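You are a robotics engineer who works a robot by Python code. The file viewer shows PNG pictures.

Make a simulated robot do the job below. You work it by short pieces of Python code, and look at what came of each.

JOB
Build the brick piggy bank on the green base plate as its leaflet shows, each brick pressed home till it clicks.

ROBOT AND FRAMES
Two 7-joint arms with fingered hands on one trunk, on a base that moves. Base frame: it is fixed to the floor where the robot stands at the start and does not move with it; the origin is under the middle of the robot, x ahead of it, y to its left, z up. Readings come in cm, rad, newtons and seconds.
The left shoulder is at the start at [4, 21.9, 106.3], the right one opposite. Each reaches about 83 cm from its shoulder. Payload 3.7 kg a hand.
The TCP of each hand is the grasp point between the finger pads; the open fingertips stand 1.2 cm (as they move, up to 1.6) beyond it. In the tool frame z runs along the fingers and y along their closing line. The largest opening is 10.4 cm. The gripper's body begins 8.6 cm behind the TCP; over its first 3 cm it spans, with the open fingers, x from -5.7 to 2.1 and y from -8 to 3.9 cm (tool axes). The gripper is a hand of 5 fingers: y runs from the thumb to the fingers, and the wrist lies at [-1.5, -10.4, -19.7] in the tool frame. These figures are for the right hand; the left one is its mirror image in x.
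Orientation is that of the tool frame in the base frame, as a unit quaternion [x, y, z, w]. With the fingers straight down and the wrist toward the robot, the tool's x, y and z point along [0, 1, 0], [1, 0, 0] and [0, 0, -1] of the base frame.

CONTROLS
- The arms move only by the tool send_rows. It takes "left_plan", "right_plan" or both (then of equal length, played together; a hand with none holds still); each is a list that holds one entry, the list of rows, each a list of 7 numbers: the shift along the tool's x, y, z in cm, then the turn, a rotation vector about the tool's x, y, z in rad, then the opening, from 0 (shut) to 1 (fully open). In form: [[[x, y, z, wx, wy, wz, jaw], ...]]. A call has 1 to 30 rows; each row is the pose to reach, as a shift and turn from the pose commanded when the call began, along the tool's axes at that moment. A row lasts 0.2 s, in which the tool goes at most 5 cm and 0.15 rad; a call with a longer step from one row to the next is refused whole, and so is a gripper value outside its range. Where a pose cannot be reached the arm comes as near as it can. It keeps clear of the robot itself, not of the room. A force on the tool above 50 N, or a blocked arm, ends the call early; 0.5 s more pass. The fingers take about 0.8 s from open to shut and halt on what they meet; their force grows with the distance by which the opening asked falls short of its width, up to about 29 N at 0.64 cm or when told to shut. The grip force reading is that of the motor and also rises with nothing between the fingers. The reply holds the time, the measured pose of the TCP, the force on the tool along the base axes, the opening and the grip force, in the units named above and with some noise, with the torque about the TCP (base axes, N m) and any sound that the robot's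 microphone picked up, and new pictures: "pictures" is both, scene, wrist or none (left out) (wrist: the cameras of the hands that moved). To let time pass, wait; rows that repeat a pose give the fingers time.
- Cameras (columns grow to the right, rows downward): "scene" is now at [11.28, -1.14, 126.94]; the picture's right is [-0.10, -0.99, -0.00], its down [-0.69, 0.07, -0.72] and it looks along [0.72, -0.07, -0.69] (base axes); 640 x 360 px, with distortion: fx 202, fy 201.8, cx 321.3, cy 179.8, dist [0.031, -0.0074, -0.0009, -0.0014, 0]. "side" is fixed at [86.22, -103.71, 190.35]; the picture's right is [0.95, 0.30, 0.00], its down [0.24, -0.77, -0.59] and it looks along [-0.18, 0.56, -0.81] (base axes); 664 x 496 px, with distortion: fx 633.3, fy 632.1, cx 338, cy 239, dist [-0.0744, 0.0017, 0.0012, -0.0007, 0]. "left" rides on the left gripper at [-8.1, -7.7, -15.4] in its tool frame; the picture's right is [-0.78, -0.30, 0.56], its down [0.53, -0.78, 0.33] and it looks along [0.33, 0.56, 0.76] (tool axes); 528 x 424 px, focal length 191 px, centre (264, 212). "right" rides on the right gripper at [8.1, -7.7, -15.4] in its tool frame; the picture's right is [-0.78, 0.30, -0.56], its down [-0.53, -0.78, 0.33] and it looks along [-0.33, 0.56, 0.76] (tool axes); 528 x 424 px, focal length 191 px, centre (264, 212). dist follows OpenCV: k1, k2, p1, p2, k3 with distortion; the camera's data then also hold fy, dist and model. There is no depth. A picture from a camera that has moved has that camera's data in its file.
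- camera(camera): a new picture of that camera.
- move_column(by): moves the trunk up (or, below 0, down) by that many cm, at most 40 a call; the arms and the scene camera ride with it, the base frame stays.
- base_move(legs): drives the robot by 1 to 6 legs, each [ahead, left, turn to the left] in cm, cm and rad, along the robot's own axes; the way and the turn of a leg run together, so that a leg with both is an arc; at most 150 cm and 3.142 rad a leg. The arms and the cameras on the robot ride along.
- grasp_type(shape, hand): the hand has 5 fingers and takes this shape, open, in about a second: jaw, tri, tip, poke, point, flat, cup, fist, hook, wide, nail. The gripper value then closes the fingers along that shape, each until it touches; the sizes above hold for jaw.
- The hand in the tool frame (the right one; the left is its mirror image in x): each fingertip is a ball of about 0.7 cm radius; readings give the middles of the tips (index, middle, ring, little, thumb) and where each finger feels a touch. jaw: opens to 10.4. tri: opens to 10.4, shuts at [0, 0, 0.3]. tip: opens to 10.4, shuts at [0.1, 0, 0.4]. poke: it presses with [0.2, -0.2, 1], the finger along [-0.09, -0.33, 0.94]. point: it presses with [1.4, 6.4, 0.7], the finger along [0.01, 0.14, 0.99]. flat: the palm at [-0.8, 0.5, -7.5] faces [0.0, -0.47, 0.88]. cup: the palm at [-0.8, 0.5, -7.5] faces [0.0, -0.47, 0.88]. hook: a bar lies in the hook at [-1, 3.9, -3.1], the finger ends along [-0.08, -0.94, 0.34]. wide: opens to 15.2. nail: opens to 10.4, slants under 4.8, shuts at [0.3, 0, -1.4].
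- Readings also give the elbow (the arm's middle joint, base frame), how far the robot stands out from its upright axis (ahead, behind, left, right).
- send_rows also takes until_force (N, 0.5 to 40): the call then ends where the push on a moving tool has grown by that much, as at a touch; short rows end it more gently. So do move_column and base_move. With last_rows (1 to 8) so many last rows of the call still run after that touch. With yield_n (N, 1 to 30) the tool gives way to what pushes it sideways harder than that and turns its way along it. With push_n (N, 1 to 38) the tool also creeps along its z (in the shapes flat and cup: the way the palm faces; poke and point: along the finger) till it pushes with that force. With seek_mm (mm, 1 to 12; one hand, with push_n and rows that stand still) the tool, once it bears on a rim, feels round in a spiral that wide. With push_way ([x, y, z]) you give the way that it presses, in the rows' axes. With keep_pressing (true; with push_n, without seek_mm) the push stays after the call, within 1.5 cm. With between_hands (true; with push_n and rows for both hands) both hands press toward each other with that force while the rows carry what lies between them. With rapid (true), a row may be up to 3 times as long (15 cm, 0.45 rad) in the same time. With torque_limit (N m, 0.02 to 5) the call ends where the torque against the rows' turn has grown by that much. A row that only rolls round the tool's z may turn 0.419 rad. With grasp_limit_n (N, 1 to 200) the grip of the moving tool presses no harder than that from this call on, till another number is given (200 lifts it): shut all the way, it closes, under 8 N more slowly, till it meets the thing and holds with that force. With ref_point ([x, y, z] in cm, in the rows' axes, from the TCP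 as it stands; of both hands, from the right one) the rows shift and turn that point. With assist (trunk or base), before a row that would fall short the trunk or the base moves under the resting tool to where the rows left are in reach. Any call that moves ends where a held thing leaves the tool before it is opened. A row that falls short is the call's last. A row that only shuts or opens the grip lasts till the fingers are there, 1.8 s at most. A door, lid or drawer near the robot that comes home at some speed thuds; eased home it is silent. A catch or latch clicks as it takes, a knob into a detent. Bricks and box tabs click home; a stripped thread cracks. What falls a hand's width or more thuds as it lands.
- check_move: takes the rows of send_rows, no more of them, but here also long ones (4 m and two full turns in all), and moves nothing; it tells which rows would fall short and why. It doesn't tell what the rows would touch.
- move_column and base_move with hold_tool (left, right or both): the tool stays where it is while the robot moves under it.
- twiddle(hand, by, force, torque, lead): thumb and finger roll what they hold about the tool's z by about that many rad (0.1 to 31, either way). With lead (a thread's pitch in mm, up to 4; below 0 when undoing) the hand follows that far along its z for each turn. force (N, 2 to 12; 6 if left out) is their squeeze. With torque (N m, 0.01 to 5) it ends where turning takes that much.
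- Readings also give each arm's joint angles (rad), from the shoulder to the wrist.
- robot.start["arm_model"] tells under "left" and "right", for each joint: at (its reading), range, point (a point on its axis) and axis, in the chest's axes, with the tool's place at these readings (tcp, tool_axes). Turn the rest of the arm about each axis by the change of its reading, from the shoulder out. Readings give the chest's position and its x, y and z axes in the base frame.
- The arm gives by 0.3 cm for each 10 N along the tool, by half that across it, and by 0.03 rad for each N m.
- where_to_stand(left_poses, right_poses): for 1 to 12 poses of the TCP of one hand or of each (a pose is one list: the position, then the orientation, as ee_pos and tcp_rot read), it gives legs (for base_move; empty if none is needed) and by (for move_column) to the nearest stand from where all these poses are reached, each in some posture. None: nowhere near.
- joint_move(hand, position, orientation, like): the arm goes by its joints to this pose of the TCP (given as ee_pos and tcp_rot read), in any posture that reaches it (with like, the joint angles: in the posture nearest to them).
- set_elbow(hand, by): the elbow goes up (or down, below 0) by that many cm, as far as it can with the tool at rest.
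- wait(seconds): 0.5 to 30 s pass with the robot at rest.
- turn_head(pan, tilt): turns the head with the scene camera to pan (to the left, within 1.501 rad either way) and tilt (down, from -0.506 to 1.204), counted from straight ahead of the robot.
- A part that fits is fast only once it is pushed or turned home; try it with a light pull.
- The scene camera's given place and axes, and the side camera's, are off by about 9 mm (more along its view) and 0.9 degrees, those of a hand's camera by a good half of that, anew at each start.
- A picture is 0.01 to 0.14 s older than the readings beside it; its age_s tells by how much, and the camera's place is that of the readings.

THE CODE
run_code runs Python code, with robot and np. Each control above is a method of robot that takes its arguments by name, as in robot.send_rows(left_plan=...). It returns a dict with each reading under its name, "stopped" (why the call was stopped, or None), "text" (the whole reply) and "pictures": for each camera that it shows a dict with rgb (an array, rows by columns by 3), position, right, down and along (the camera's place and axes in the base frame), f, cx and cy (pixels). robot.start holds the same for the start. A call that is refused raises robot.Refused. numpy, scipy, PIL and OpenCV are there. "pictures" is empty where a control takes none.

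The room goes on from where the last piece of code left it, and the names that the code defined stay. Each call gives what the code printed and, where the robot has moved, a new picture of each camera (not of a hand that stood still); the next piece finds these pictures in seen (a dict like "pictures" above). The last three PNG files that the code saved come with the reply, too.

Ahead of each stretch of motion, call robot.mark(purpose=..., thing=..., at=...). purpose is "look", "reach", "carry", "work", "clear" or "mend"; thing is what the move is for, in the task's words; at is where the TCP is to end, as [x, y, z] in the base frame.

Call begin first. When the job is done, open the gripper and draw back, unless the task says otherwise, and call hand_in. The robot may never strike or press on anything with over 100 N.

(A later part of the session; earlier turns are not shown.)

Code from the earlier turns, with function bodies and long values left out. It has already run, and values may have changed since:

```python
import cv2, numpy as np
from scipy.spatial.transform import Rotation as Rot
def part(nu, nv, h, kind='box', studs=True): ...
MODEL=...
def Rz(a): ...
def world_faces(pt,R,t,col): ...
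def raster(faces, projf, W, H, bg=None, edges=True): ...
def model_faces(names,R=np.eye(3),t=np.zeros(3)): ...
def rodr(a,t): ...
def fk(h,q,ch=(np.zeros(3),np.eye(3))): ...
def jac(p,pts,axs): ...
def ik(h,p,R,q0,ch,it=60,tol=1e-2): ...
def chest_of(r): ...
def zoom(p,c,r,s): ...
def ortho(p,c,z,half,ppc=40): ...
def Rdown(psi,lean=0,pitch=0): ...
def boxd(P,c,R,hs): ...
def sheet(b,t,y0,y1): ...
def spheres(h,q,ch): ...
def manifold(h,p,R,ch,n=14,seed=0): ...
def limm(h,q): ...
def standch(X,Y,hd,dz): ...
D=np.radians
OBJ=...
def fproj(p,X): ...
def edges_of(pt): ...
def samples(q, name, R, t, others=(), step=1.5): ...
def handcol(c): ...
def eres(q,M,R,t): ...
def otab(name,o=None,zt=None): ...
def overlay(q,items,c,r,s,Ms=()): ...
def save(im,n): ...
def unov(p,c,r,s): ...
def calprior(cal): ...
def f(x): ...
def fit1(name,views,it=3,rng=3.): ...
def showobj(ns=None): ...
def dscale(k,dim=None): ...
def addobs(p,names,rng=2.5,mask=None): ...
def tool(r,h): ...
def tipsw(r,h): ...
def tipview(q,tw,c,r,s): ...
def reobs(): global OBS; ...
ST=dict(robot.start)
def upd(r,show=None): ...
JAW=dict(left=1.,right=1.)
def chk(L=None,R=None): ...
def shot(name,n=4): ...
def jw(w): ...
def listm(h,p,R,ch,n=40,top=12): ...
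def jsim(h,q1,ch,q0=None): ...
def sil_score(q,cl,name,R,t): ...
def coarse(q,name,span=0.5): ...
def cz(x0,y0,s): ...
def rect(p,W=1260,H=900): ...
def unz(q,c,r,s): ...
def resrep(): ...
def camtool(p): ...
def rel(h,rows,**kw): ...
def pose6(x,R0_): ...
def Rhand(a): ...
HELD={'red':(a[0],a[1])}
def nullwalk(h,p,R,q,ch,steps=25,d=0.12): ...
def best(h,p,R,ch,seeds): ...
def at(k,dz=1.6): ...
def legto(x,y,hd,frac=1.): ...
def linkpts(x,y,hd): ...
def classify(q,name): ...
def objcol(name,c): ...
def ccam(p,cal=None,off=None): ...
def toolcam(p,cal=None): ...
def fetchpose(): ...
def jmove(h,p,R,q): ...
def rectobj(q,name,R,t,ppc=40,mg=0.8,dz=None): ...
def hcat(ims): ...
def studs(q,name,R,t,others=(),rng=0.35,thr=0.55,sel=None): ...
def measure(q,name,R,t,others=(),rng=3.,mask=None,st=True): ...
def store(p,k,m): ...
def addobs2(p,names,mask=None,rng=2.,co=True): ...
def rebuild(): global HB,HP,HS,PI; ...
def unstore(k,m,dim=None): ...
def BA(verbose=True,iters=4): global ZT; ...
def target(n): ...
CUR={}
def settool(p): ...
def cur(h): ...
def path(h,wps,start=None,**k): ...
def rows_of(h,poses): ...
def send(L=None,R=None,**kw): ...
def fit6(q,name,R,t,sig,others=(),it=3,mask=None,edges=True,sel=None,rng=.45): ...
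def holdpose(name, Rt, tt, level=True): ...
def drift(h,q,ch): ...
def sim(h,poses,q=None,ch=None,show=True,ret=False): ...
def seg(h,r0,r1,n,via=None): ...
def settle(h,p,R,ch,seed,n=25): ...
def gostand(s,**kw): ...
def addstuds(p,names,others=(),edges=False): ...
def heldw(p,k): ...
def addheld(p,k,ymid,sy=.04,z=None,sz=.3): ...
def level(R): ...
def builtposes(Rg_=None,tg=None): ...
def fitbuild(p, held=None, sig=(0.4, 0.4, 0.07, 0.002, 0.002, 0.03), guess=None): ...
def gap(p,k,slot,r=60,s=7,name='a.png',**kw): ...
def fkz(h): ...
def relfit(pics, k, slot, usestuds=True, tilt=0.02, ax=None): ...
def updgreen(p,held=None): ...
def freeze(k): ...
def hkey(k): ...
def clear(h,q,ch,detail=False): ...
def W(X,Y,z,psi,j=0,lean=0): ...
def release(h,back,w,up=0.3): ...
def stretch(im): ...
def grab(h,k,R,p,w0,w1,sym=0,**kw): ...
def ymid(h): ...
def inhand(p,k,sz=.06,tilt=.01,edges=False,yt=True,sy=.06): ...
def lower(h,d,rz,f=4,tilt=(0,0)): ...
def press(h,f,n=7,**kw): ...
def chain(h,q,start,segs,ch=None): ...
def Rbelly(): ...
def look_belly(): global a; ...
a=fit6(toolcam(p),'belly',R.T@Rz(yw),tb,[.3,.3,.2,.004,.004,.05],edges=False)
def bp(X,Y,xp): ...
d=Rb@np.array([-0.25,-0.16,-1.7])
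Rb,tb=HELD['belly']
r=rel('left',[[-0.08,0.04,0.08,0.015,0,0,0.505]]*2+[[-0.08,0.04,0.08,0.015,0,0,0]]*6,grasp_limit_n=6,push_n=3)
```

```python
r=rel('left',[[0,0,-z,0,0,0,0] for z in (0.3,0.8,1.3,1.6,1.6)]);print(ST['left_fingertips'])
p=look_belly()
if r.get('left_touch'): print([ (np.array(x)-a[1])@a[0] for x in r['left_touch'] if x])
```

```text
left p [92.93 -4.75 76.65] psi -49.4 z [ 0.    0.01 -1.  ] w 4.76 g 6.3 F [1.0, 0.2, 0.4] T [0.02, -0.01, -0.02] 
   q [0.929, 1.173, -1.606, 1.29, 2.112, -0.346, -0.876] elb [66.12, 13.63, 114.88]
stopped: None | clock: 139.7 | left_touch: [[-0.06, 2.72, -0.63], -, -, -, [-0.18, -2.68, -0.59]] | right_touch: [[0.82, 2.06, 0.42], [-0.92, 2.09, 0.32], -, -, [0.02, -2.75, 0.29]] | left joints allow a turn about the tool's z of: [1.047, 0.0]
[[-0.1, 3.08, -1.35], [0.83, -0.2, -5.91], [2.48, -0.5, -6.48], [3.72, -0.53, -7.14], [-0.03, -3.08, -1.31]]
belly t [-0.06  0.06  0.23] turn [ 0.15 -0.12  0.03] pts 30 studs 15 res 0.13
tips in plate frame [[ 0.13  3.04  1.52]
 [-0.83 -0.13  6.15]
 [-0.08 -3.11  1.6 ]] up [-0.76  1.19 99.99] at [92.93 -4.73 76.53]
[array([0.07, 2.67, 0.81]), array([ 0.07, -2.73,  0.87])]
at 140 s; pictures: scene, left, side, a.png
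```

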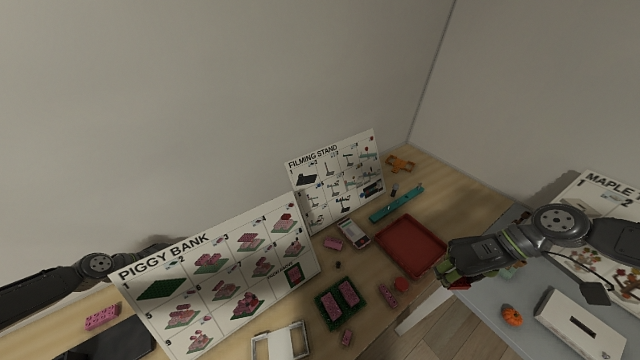

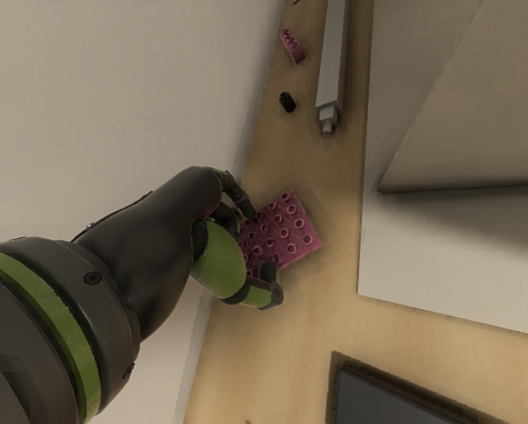

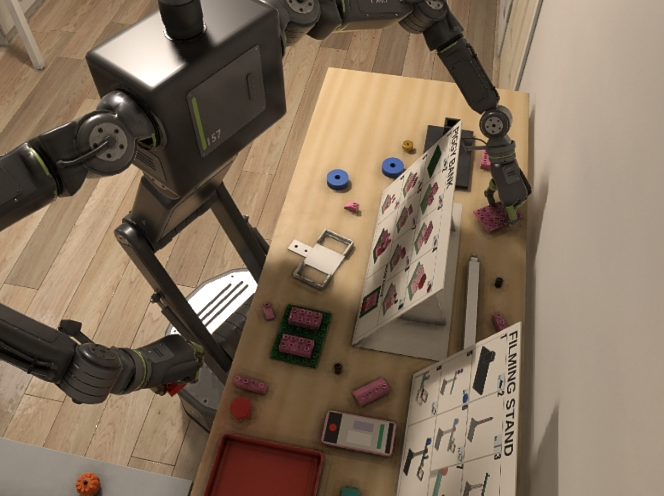

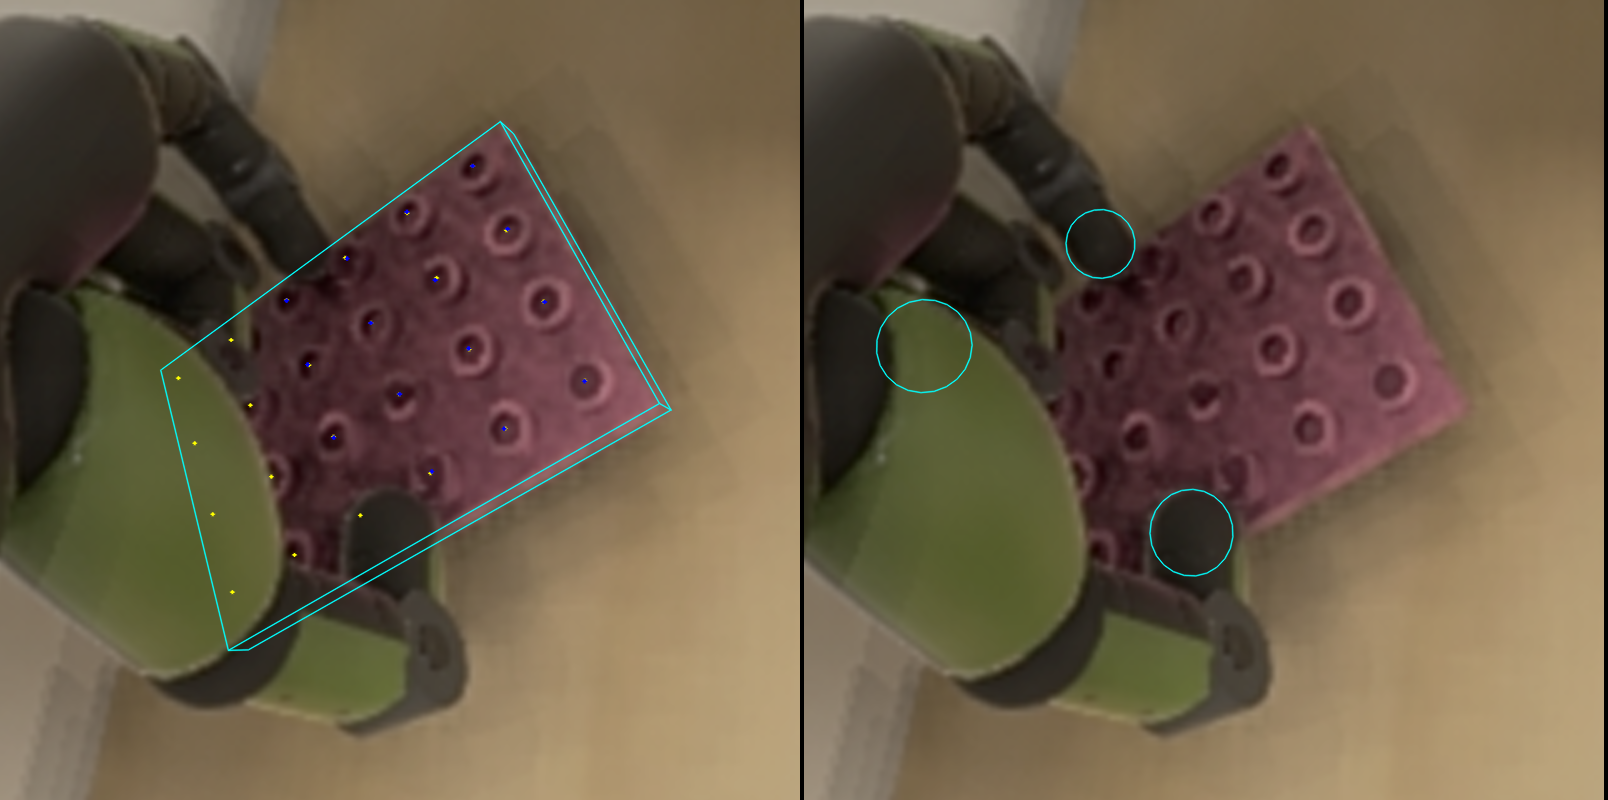

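```python
t,R=camtool(p);CUR['left']=(t,R);JAW['left']=0
psi0=np.arctan2(R[1,1],R[0,1]);RTILT=Rdown(psi0).T@R
Rt,tt=target('belly');xw=(R@HELD['belly'][0])[:,0];dpsi=np.arctan2(xw[1],xw[0])-psi0;print('plate yaw - psi',np.degrees(dpsi))
psiT=OBJ['green'][2]-np.pi-dpsi;print(np.degrees(psiT))
Rp=Rdown(psiT)@RTILT;pt=tt-Rp@HELD['belly'][1];print(pt)
ch=chest_of(ST);q0=np.array(ST['left_joint angles'])
S1=[W(91.9,-14.2,78,-60),W(91.5,-14.8,81,-82)]
S2=[W(90.5,-16.5,92,-92),W(88,-22,106.5,-103),W(74,-38,109.5,-118),W(61,-48,97,-150),(pt+[0,0,7],Rdown(psiT+D(5))@RTILT,0),(pt+[0,0,1.5],Rp,0)]
q,s=chain('left',q0,(t,R),[S1,S2],ch)
robot.mark(purpose='carry',thing='pink 4x6 plate',at=[float(v) for v in pt])
r=send(L=path('left',S1,v=2.5,w=.13));p=look_belly()
```

```text
plate yaw - psi -88.71964684253624
-177.55102281354874
[ 59.47 -47.41  77.8 ]
left 6 rows; q [ 0.88  1.11 -1.3   1.11  2.18 -0.92 -1.47] elb [ 67.25  12.43 113.65] lim 0.66  {'leaf': (2.2, 26, 1), 'strut': (2.7, 26, 0), 'wall': (3.3, 18, 0)}
left 23 rows; q [ 1.02  0.01 -1.62  1.21  1.72 -1.32 -1.62] elb [ 70.1  -19.95 106.63] lim 0.41  {'leaf': (2.8, 26, 1), 'strut': (6.1, 31, 0), 'wall': (2.9, 14, 4), 'self': (7.0, 3, 22)}
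left p [92.52 -5.74 80.78] psi -82.0 z [-0. -0. -1.] w 4.76 g 6.2 F [-0.3, -0.1, 0.4] T [0.03, -0.02, 0.01] 
   q [0.92, 1.108, -1.37, 1.108, 2.229, -0.906, -1.485] elb [67.37, 12.23, 114.39]
stopped: None | clock: 141.4 | left_touch: [[-0.08, 2.72, -0.57], -, -, -, [-0.19, -2.7, -0.54]] | right_touch: [[0.78, 2.07, 0.34], [-0.96, 2.07, 0.26], -, -, [-0.05, -2.66, 0.31]] | left joints allow a turn about the tool's z of: [1.047, -0.524]
belly t [-0.1   0.02  0.18] turn [ 0.48 -0.45 -0.81] pts 30 studs 15 res 0.09
tips in plate frame [[ 0.14  3.07  1.5 ]
 [-0.82 -0.13  6.11]
 [-0.15 -3.08  1.52]] up [ 2.11  1.73 99.96] at [92.27 -5.65 80.61]
at 141 s; pictures: scene, left, side, a.png
```

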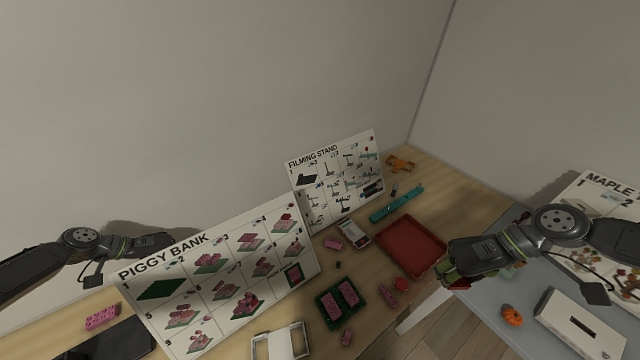

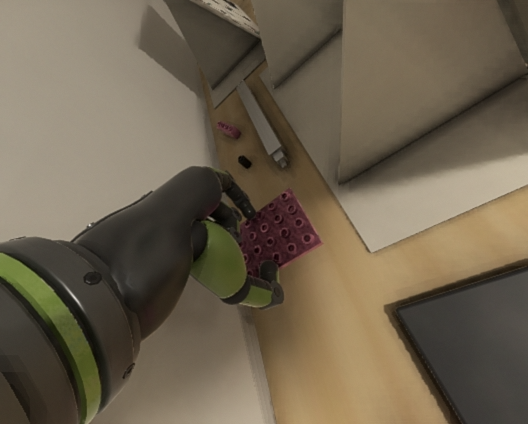

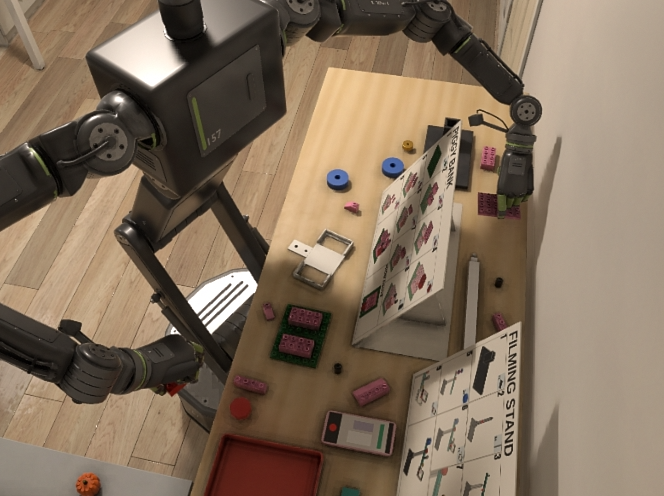

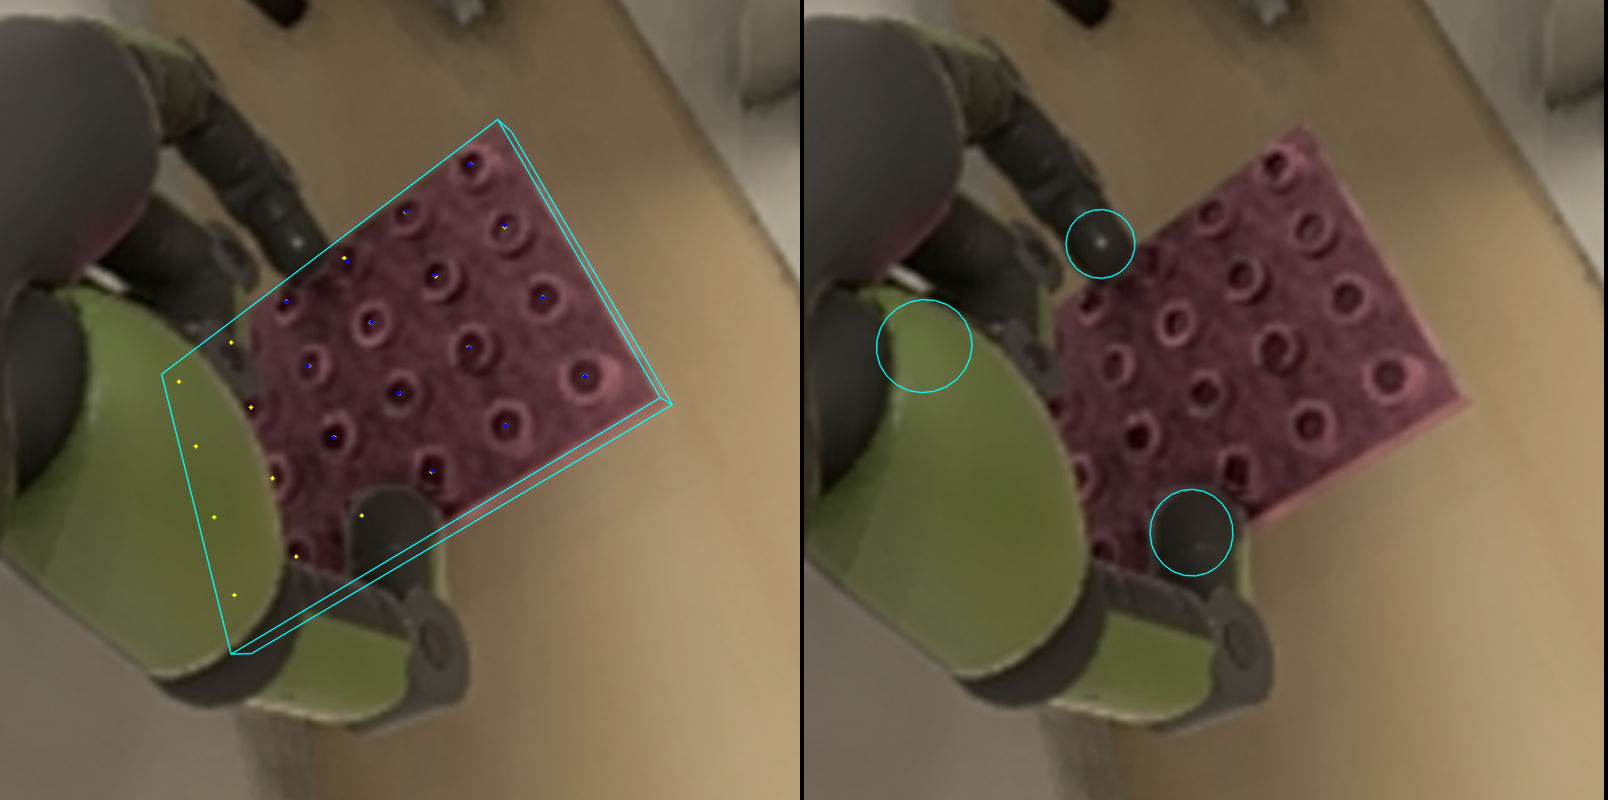

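```python
Rh,th=HELD['belly'];psiT=OBJ['green'][2]-np.pi-(np.arctan2(*(Rdown(0)@Rh)[[1,0],0]));print(np.degrees(psiT))
Rp=Rdown(psiT)@RTILT;pt=tt-Rp@th
S2=[W(90.5,-16.5,92,-92),W(88,-22,106.5,-103),W(74,-38,109.5,-118),W(61,-48,97,-150),(pt+[0,0,7],Rdown(psiT+D(5))@RTILT,0),(pt+[0,0,1.5],Rp,0)]
P_=path('left',S2,v=3.4,w=.12);sim('left',P_);print(len(P_))
r=send(L=P_)
p=look_belly()
```

```text
-178.37209526684214
left 29 rows; q [ 1.02  0.   -1.63  1.2   1.73 -1.32 -1.64] elb [ 70.11 -20.19 106.78] lim 0.4  {'leaf': (2.7, 26, 1), 'strut': (6.0, 31, 0), 'wall': (2.9, 14, 6), 'self': (7.0, 3, 28)}
29
left p [ 59.44 -47.57  79.46] psi -178.2 z [-0.   -0.01 -1.  ] w 4.6 g 6.0 F [0.5, -0.7, -0.1] T [-0.02, 0.02, 0.0] 
   q [1.068, 0.016, -1.686, 1.229, 1.798, -1.267, -1.642] elb [70.78, -20.0, 107.63]
stopped: None | clock: 147.7 | left_touch: [[0.1, 2.66, -0.58], -, -, -, [-0.39, -2.61, -0.7]] | right_touch: [[0.8, 2.04, 0.42], [-0.93, 2.11, 0.36], -, -, [-0.16, -2.7, 0.3]] | left joints allow a turn about the tool's z of: [1.222, -3.142]
belly t [-0.12  0.08  0.14] turn [ 1.45 -0.88 -0.23] pts 28 studs 14 res 0.1
tips in plate frame [[ 0.15  3.04  1.53]
 [-0.76 -0.34  6.08]
 [-0.03 -3.18  1.48]] up [-1.06 -2.05 99.97] at [ 59.28 -47.42  79.43]
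at 148 s; pictures: scene, left, side, a.png
```

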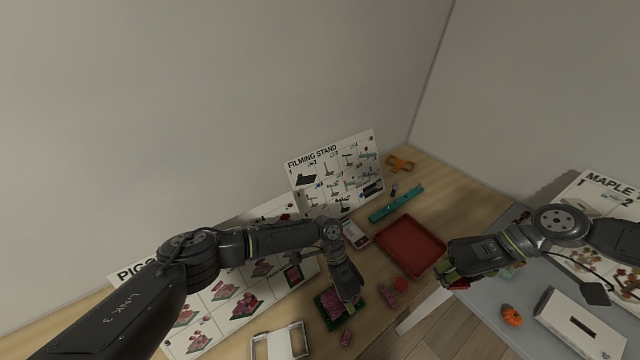

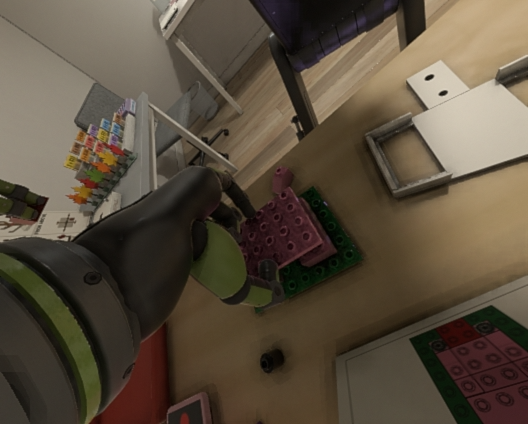

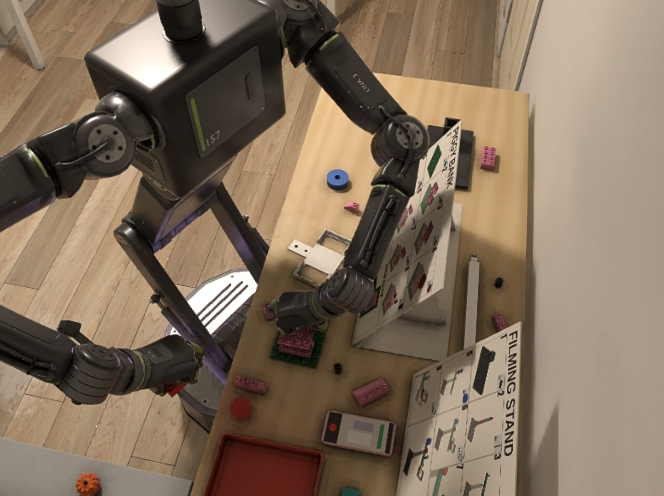

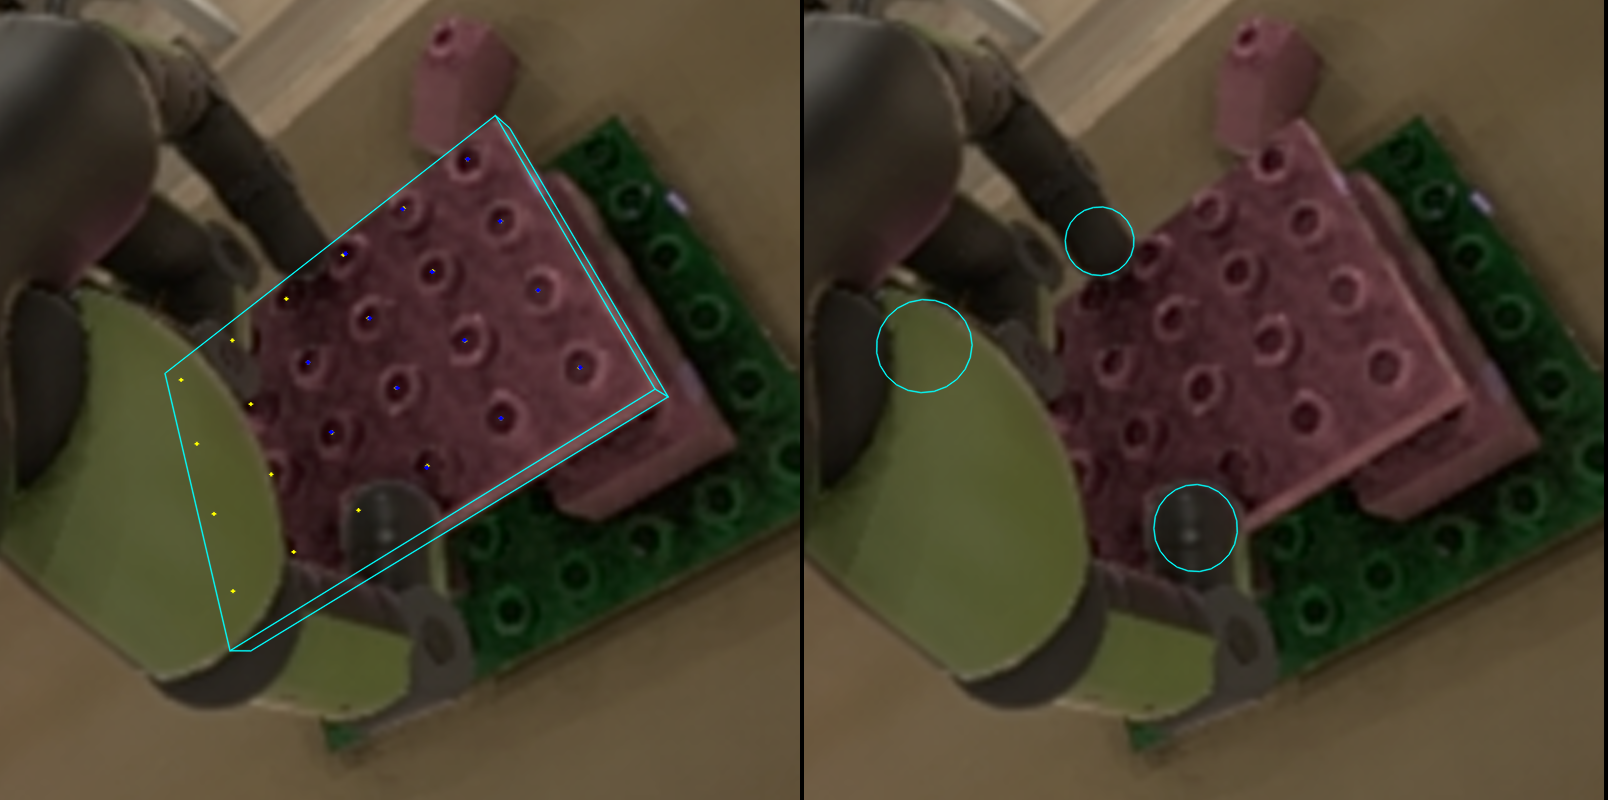

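```python
def gap2(p,k,slot,r=80,s=6,name='a.png',sig=(.4,.4,.2,.004,.004,.03)):
    (Rg_,tg),Ms,ps=fitbuild(p,k,sig=sig);nu,nv,h,kind,col,u,v,z,yaw=MODEL[slot]
    Rt=Rg_@Rz(yaw);tt=tg+Rg_@np.array([u*1.6,v*1.6,.64+z]);rv=Rot.from_matrix(Rt@HELD[k][0].T).as_rotvec()
    if abs(rv[2])>2: rv=Rot.from_matrix(Rt@Rz(np.pi)@HELD[k][0].T).as_rotvec()
    d=tt-Rot.from_rotvec(rv).as_matrix()@HELD[k][1];print('TO GO (tool axes)',d,'turn deg',np.degrees(rv),'build up in tool',Rg_[:,2]*100)
    save(overlay(toolcam(p),[(k,)+tuple(HELD[k])]+ps,(0,0,2),r,s,Ms),name);return d,rv
p=shot('left',20);a=fit6(toolcam(p),'belly',*HELD['belly'],[.3,.3,.3,.05,.05,.05],edges=False);HELD['belly']=a[:2]
d,rv=gap2(p,'belly','belly')
d,rv=gap2(p,'belly','belly',sig=(.4,.4,.07,.002,.002,.03))
```

```text
belly t [-0.13  0.08  0.13] turn [ 0.11 -0.04  0.  ] pts 28 studs 14 res 0.1
build {'green': (10, [0.09, 0.0])} res 0.07 shift [ 0.01  0.02 -0.11] [0.01 0.03 0.  ]
TO GO (tool axes) [-0.07 -0.11  1.76] turn deg [-0.76  1.22  0.49] build up in tool [  1.28   0.29 -99.99]
build {'green': (10, [0.1, 0.03])} res 0.11 shift [ 0.02  0.03 -0.07] [ 0.    0.   -0.01]
TO GO (tool axes) [-0.06 -0.1   1.79] turn deg [-0.76  1.2   0.47] build up in tool [  1.33   0.28 -99.99]
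at 148 s; pictures: a.png
```

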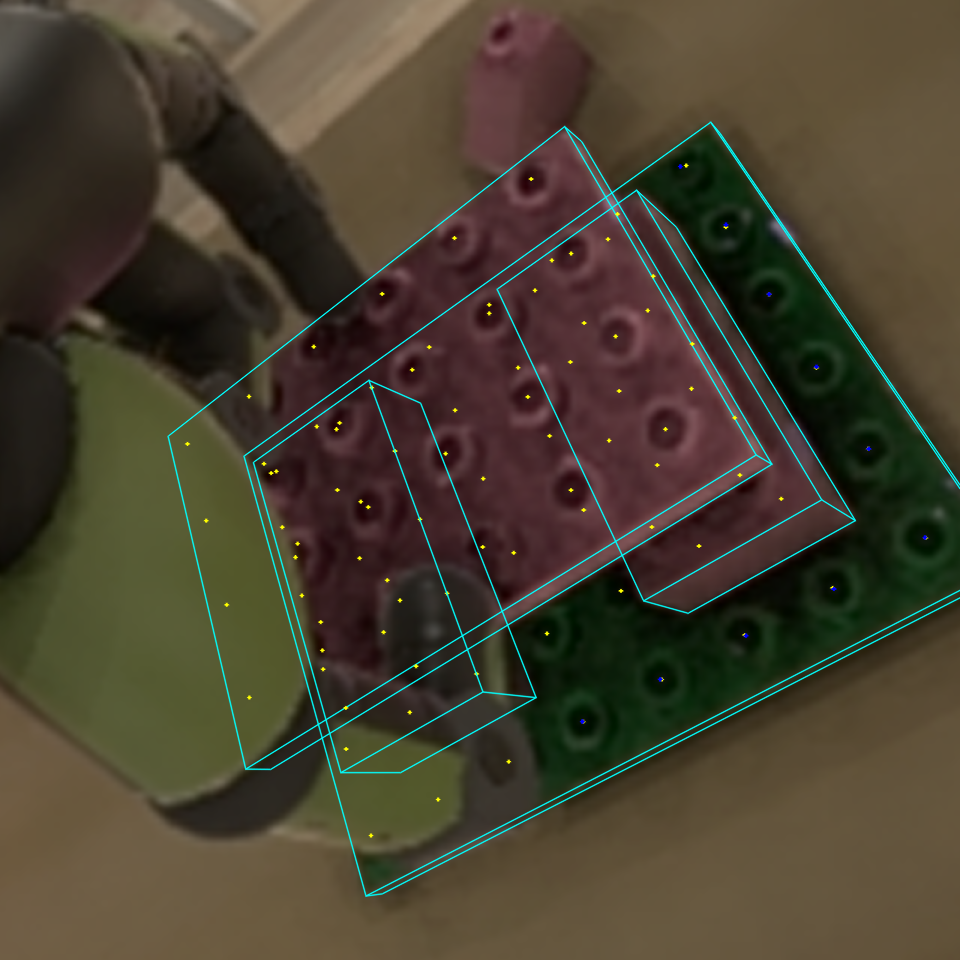

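```python
robot.mark(purpose='work',thing='pink 4x6 plate',at=[float(v) for v in pt])
z0=fkz('left')
rows=[[d[0],d[1],z,*rv,0] for z in(0.5,1.0,1.25,1.45,1.65,1.85,2.05)]
r=rel('left',rows,until_force=3);CUR.clear();print('moved',fkz('left')-z0,r.get('heard'))
p=shot('left',20);a=fit6(toolcam(p),'belly',*HELD['belly'],[.3,.3,.3,.05,.05,.05],edges=False);HELD['belly']=a[:2]
d,rv=gap2(p,'belly','belly')
```

```text
left p [ 59.51 -47.57  78.11] psi -179.0 z [-0.01 -0.03 -1.  ] w 4.5 g 6.1 F [0.2, 0.4, 0.1] T [-0.01, -0.02, -0.01] 
   q [1.035, 0.01, -1.682, 1.183, 1.791, -1.264, -1.705] elb [70.22, -19.8, 107.23]
stopped: stopped in row 6 (left hand): the force on the tool changed by as much as was asked; the commanded pose now lies on the row's line, as far along as the tool got | clock: 149.5 | left_touch: [[-0.01, 2.73, -0.65], -, -, -, [-0.35, -2.67, -0.73]] | right_touch: [[0.83, 2.12, 0.37], [-0.88, 2.13, 0.42], -, -, [0.14, -2.72, 0.3]] | left joints allow a turn about the tool's z of: [1.222, -3.142] | stopped in row 6 (left hand): the force on the tool changed by as much as was asked; the commanded pose now lies on the row's line, as far along as the tool got
moved [ 0.07  0.05 -1.48] None
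belly t [-0.07  0.18  0.21] turn [-0.93  0.15 -0.08] pts 30 studs 15 res 0.1
build {'green': (10, [0.0, 0.01])} res 0.06 shift [-0.13  0.11 -0.25] [-0.01 -0.    0.34]
TO GO (tool axes) [-0.09 -0.08  0.08] turn deg [0.68 0.01 0.04] build up in tool [  3.14   1.17 -99.94]
at 149 s; pictures: scene, left, side, a.png
```

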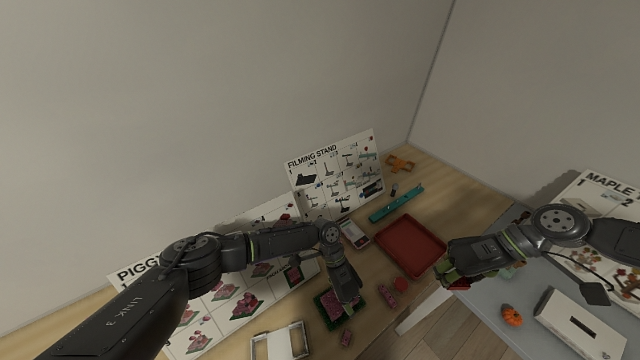

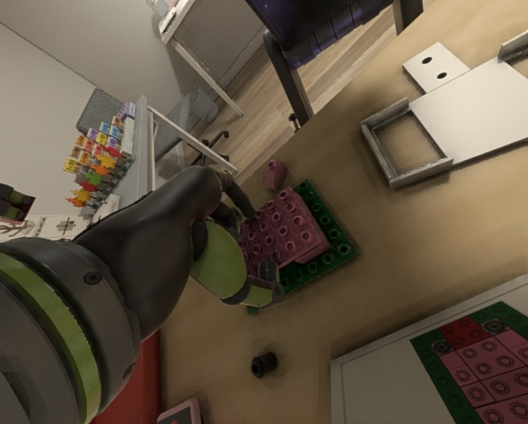

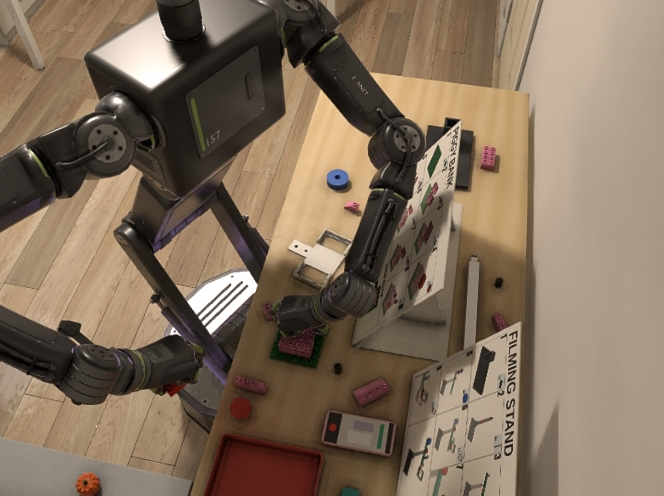

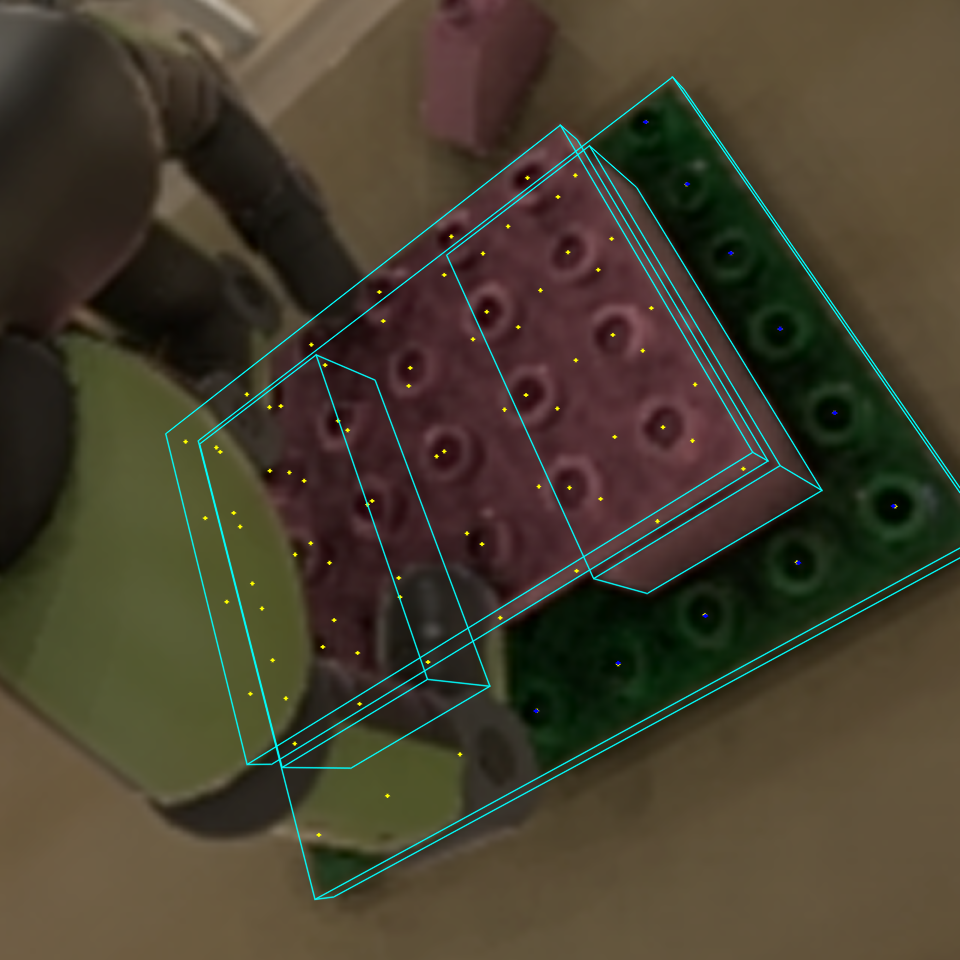

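```python
r=press('left',30,n=8);CUR.clear();print(ST['left_fingertips'])
p=shot('left',20);a=fit6(toolcam(p),'belly',*HELD['belly'],[.4,.4,.5,.05,.05,.05],edges=False);a=fit6(toolcam(p),'belly',a[0],a[1],[.4,.4,.5,.05,.05,.05],edges=False);HELD['belly']=a[:2]
d,rv=gap2(p,'belly','belly',sig=(.5,.5,.6,.02,.02,.03))
```

```text
left p [ 59.46 -47.62  77.83] psi -179.0 z [-0.01 -0.04 -1.  ] w 4.56 g 5.9 F [2.0, 7.6, 27.8] T [0.01, -0.15, -0.1] 
   q [1.028, 0.0, -1.677, 1.157, 1.787, -1.267, -1.724] elb [70.12, -20.55, 107.05]
stopped: None | clock: 151.2 | left_mean force: [2.28, 4.73, 23.1] | left_touch: [[0.0, 2.8, -0.87], -, -, -, [-0.17, -2.46, -0.76]] | right_mean force: [0.02, -0.08, -0.09] | right_touch: [[0.75, 2.09, 0.36], [-0.91, 2.14, 0.41], -, -, [0.05, -2.73, 0.22]] | left joints allow a turn about the tool's z of: [1.047, -3.142]
moved [ 0.23 -0.27 -0.33] HEARD None
[[-0.04, 3.14, -1.5], [0.83, -0.2, -5.91], [2.46, -0.44, -6.5], [3.72, -0.53, -7.14], [-0.24, -2.95, -1.51]]
belly t [-0.13  0.24  0.02] turn [-0.89  0.17 -0.53] pts 30 studs 15 res 0.07
belly t [-0.13  0.24  0.02] turn [-0.04  0.03 -0.01] pts 30 studs 15 res 0.07
build {'green': (10, [0.0, -0.01])} res 0.09 shift [-0.13  0.03 -0.21] [-0.05  0.25  0.12]
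TO GO (tool axes) [-0.08 -0.08  0.03] turn deg [ 1.48 -0.15  0.24] build up in tool [  3.07   0.92 -99.95]
at 151 s; pictures: scene, side, a.png
```

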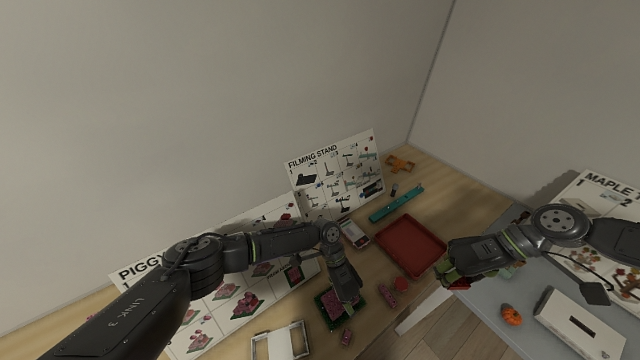

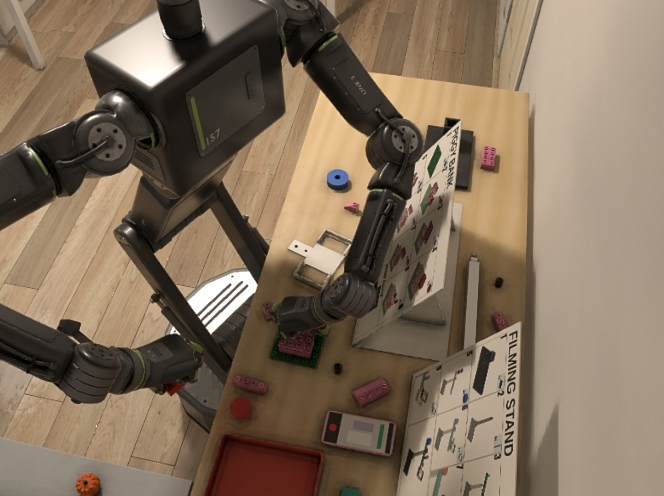

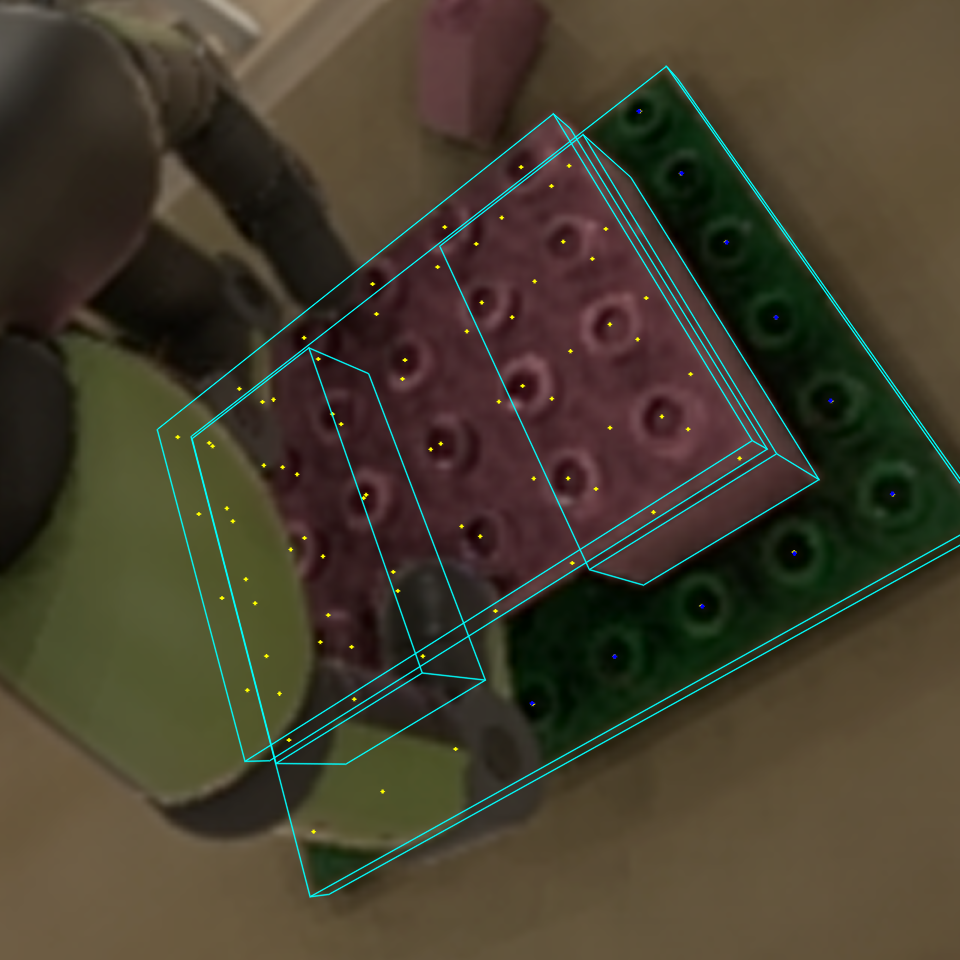

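```python
z0=fkz('left');r=rel('left',[[-0.14,-0.03,0,0,0,0,0]]*7,push_n=38);CUR.clear();print(fkz('left')-z0,r.get('heard'),ST['left_fingertips'])
p=shot('left',20);a=fit6(toolcam(p),'belly',*HELD['belly'],[.4,.4,.5,.05,.05,.05],edges=False);HELD['belly']=a[:2]
d,rv=gap2(p,'belly','belly',sig=(.5,.5,.6,.02,.02,.03))
```

```text
left p [ 59.46 -47.68  77.55] psi -179.0 z [-0.01 -0.04 -1.  ] w 4.57 g 6.0 F [4.6, 4.8, 36.8] T [0.02, -0.16, -0.08] 
   q [1.023, -0.002, -1.677, 1.152, 1.784, -1.265, -1.728] elb [70.04, -20.45, 106.73]
stopped: None | clock: 153.0 | left_mean force: [3.74, 5.09, 36.49] | left_touch: [[-0.16, 2.71, -1.21], -, -, -, [-0.21, -2.62, -0.66]] | right_mean force: [-0.03, 0.04, -0.02] | right_touch: [[0.76, 2.05, 0.42], [-0.84, 2.11, 0.44], -, -, [-0.12, -2.56, 0.24]] | left joints allow a turn about the tool's z of: [1.047, -3.142]
[-0.07 -0.02 -0.22] None [[-0.14, 3.13, -1.6], [0.83, -0.2, -5.91], [2.46, -0.44, -6.5], [3.72, -0.53, -7.14], [-0.21, -3.09, -1.44]]
belly t [-0.17  0.19 -0.12] turn [-1.76 -0.74  0.24] pts 28 studs 14 res 0.1
build {'green': (10, [0.0, -0.01])} res 0.09 shift [ 0.04  0.07 -0.23] [-0.18  0.15  0.19]
TO GO (tool axes) [-0.04 -0.04  0.01] turn deg [3.2  0.26 0.16] build up in tool [  3.67   0.85 -99.93]
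at 153 s; pictures: scene, side, a.png
```

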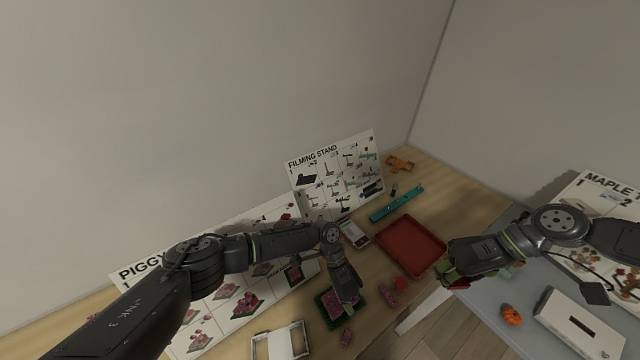

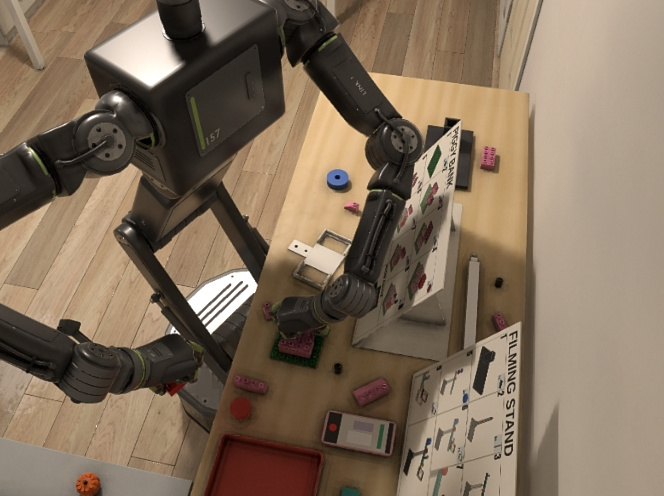

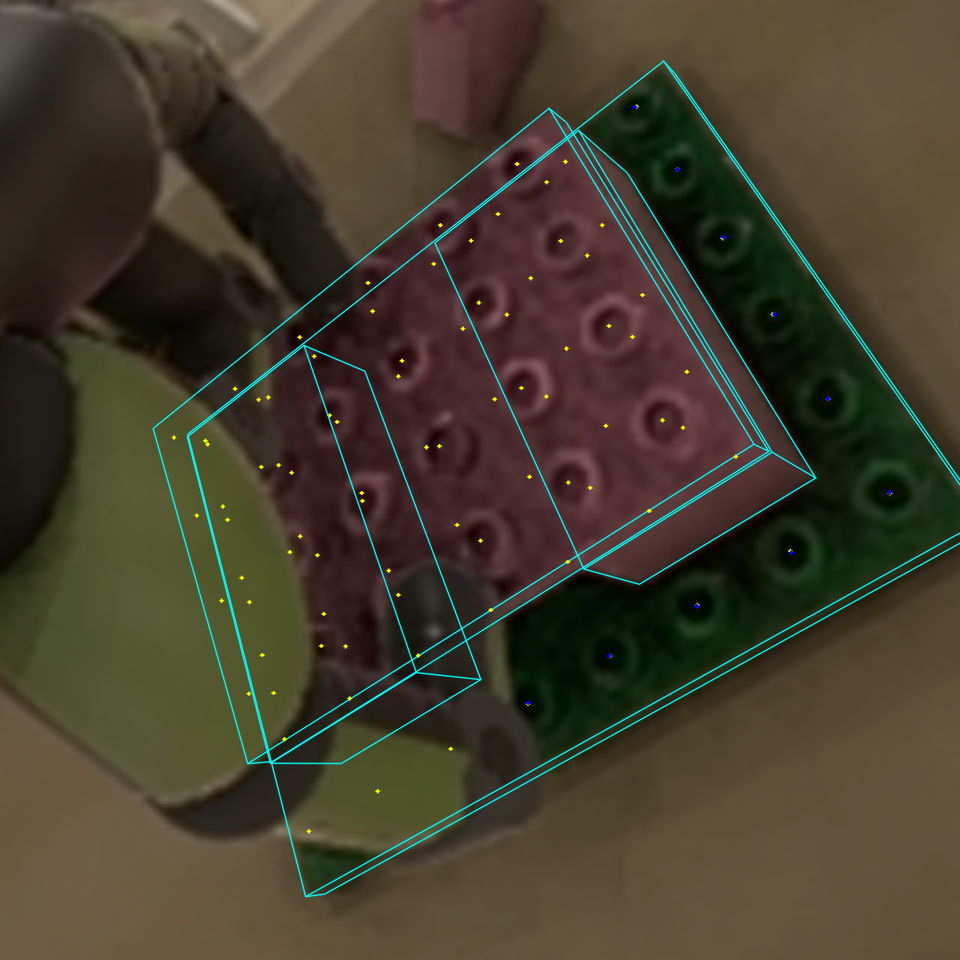

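```python
z0=fkz('left');r=rel('left',[[-0.06*f,-0.05*f,0,0.075*f,0,0,0] for f in(.3,.6,.85,1,1,1)],push_n=38);CUR.clear();print(fkz('left')-z0,r.get('heard'),ST['left_fingertips'])
p=shot('left',20);a=fit6(toolcam(p),'belly',*HELD['belly'],[.4,.4,.5,.05,.05,.05],edges=False);HELD['belly']=a[:2]
d,rv=gap2(p,'belly','belly',sig=(.5,.5,.6,.02,.02,.03))
```

```text
left p [ 59.54 -47.7   77.52] psi -178.7 z [ 0.06 -0.04 -1.  ] w 4.57 g 5.6 F [2.7, 4.3, 37.1] T [0.09, 0.09, -0.06] 
   q [1.037, 0.007, -1.705, 1.215, 1.719, -1.222, -1.655] elb [70.14, -20.27, 106.85]
stopped: None | clock: 154.4 | left_mean force: [2.11, 4.28, 36.97] | left_touch: [[-0.33, 2.76, -1.2], -, -, -, [-0.24, -2.6, -0.77]] | right_mean force: [-0.12, -0.16, -0.02] | right_touch: [[0.82, 2.08, 0.39], [-0.88, 2.17, 0.43], -, -, [-0.08, -2.75, 0.26]] | left joints allow a turn about the tool's z of: [1.047, -3.142]
[ 0.04  0.07 -0.21] None [[-0.2, 3.03, -1.7], [0.83, -0.2, -5.91], [2.46, -0.44, -6.5], [3.72, -0.53, -7.14], [-0.21, -3.09, -1.44]]
belly t [-0.19  0.1  -0.21] turn [-1.16 -0.4   0.26] pts 26 studs 13 res 0.1
build {'green': (10, [-0.01, -0.01])} res 0.08 shift [-0.04  0.1  -0.19] [ 0.15  0.45 -0.13]
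TO GO (tool axes) [-0.03 -0.03 -0.13] turn deg [ 0.66  0.83 -0.31] build up in tool [  3.35  -5.61 -99.79]
at 154 s; pictures: scene, left, side, a.png
```

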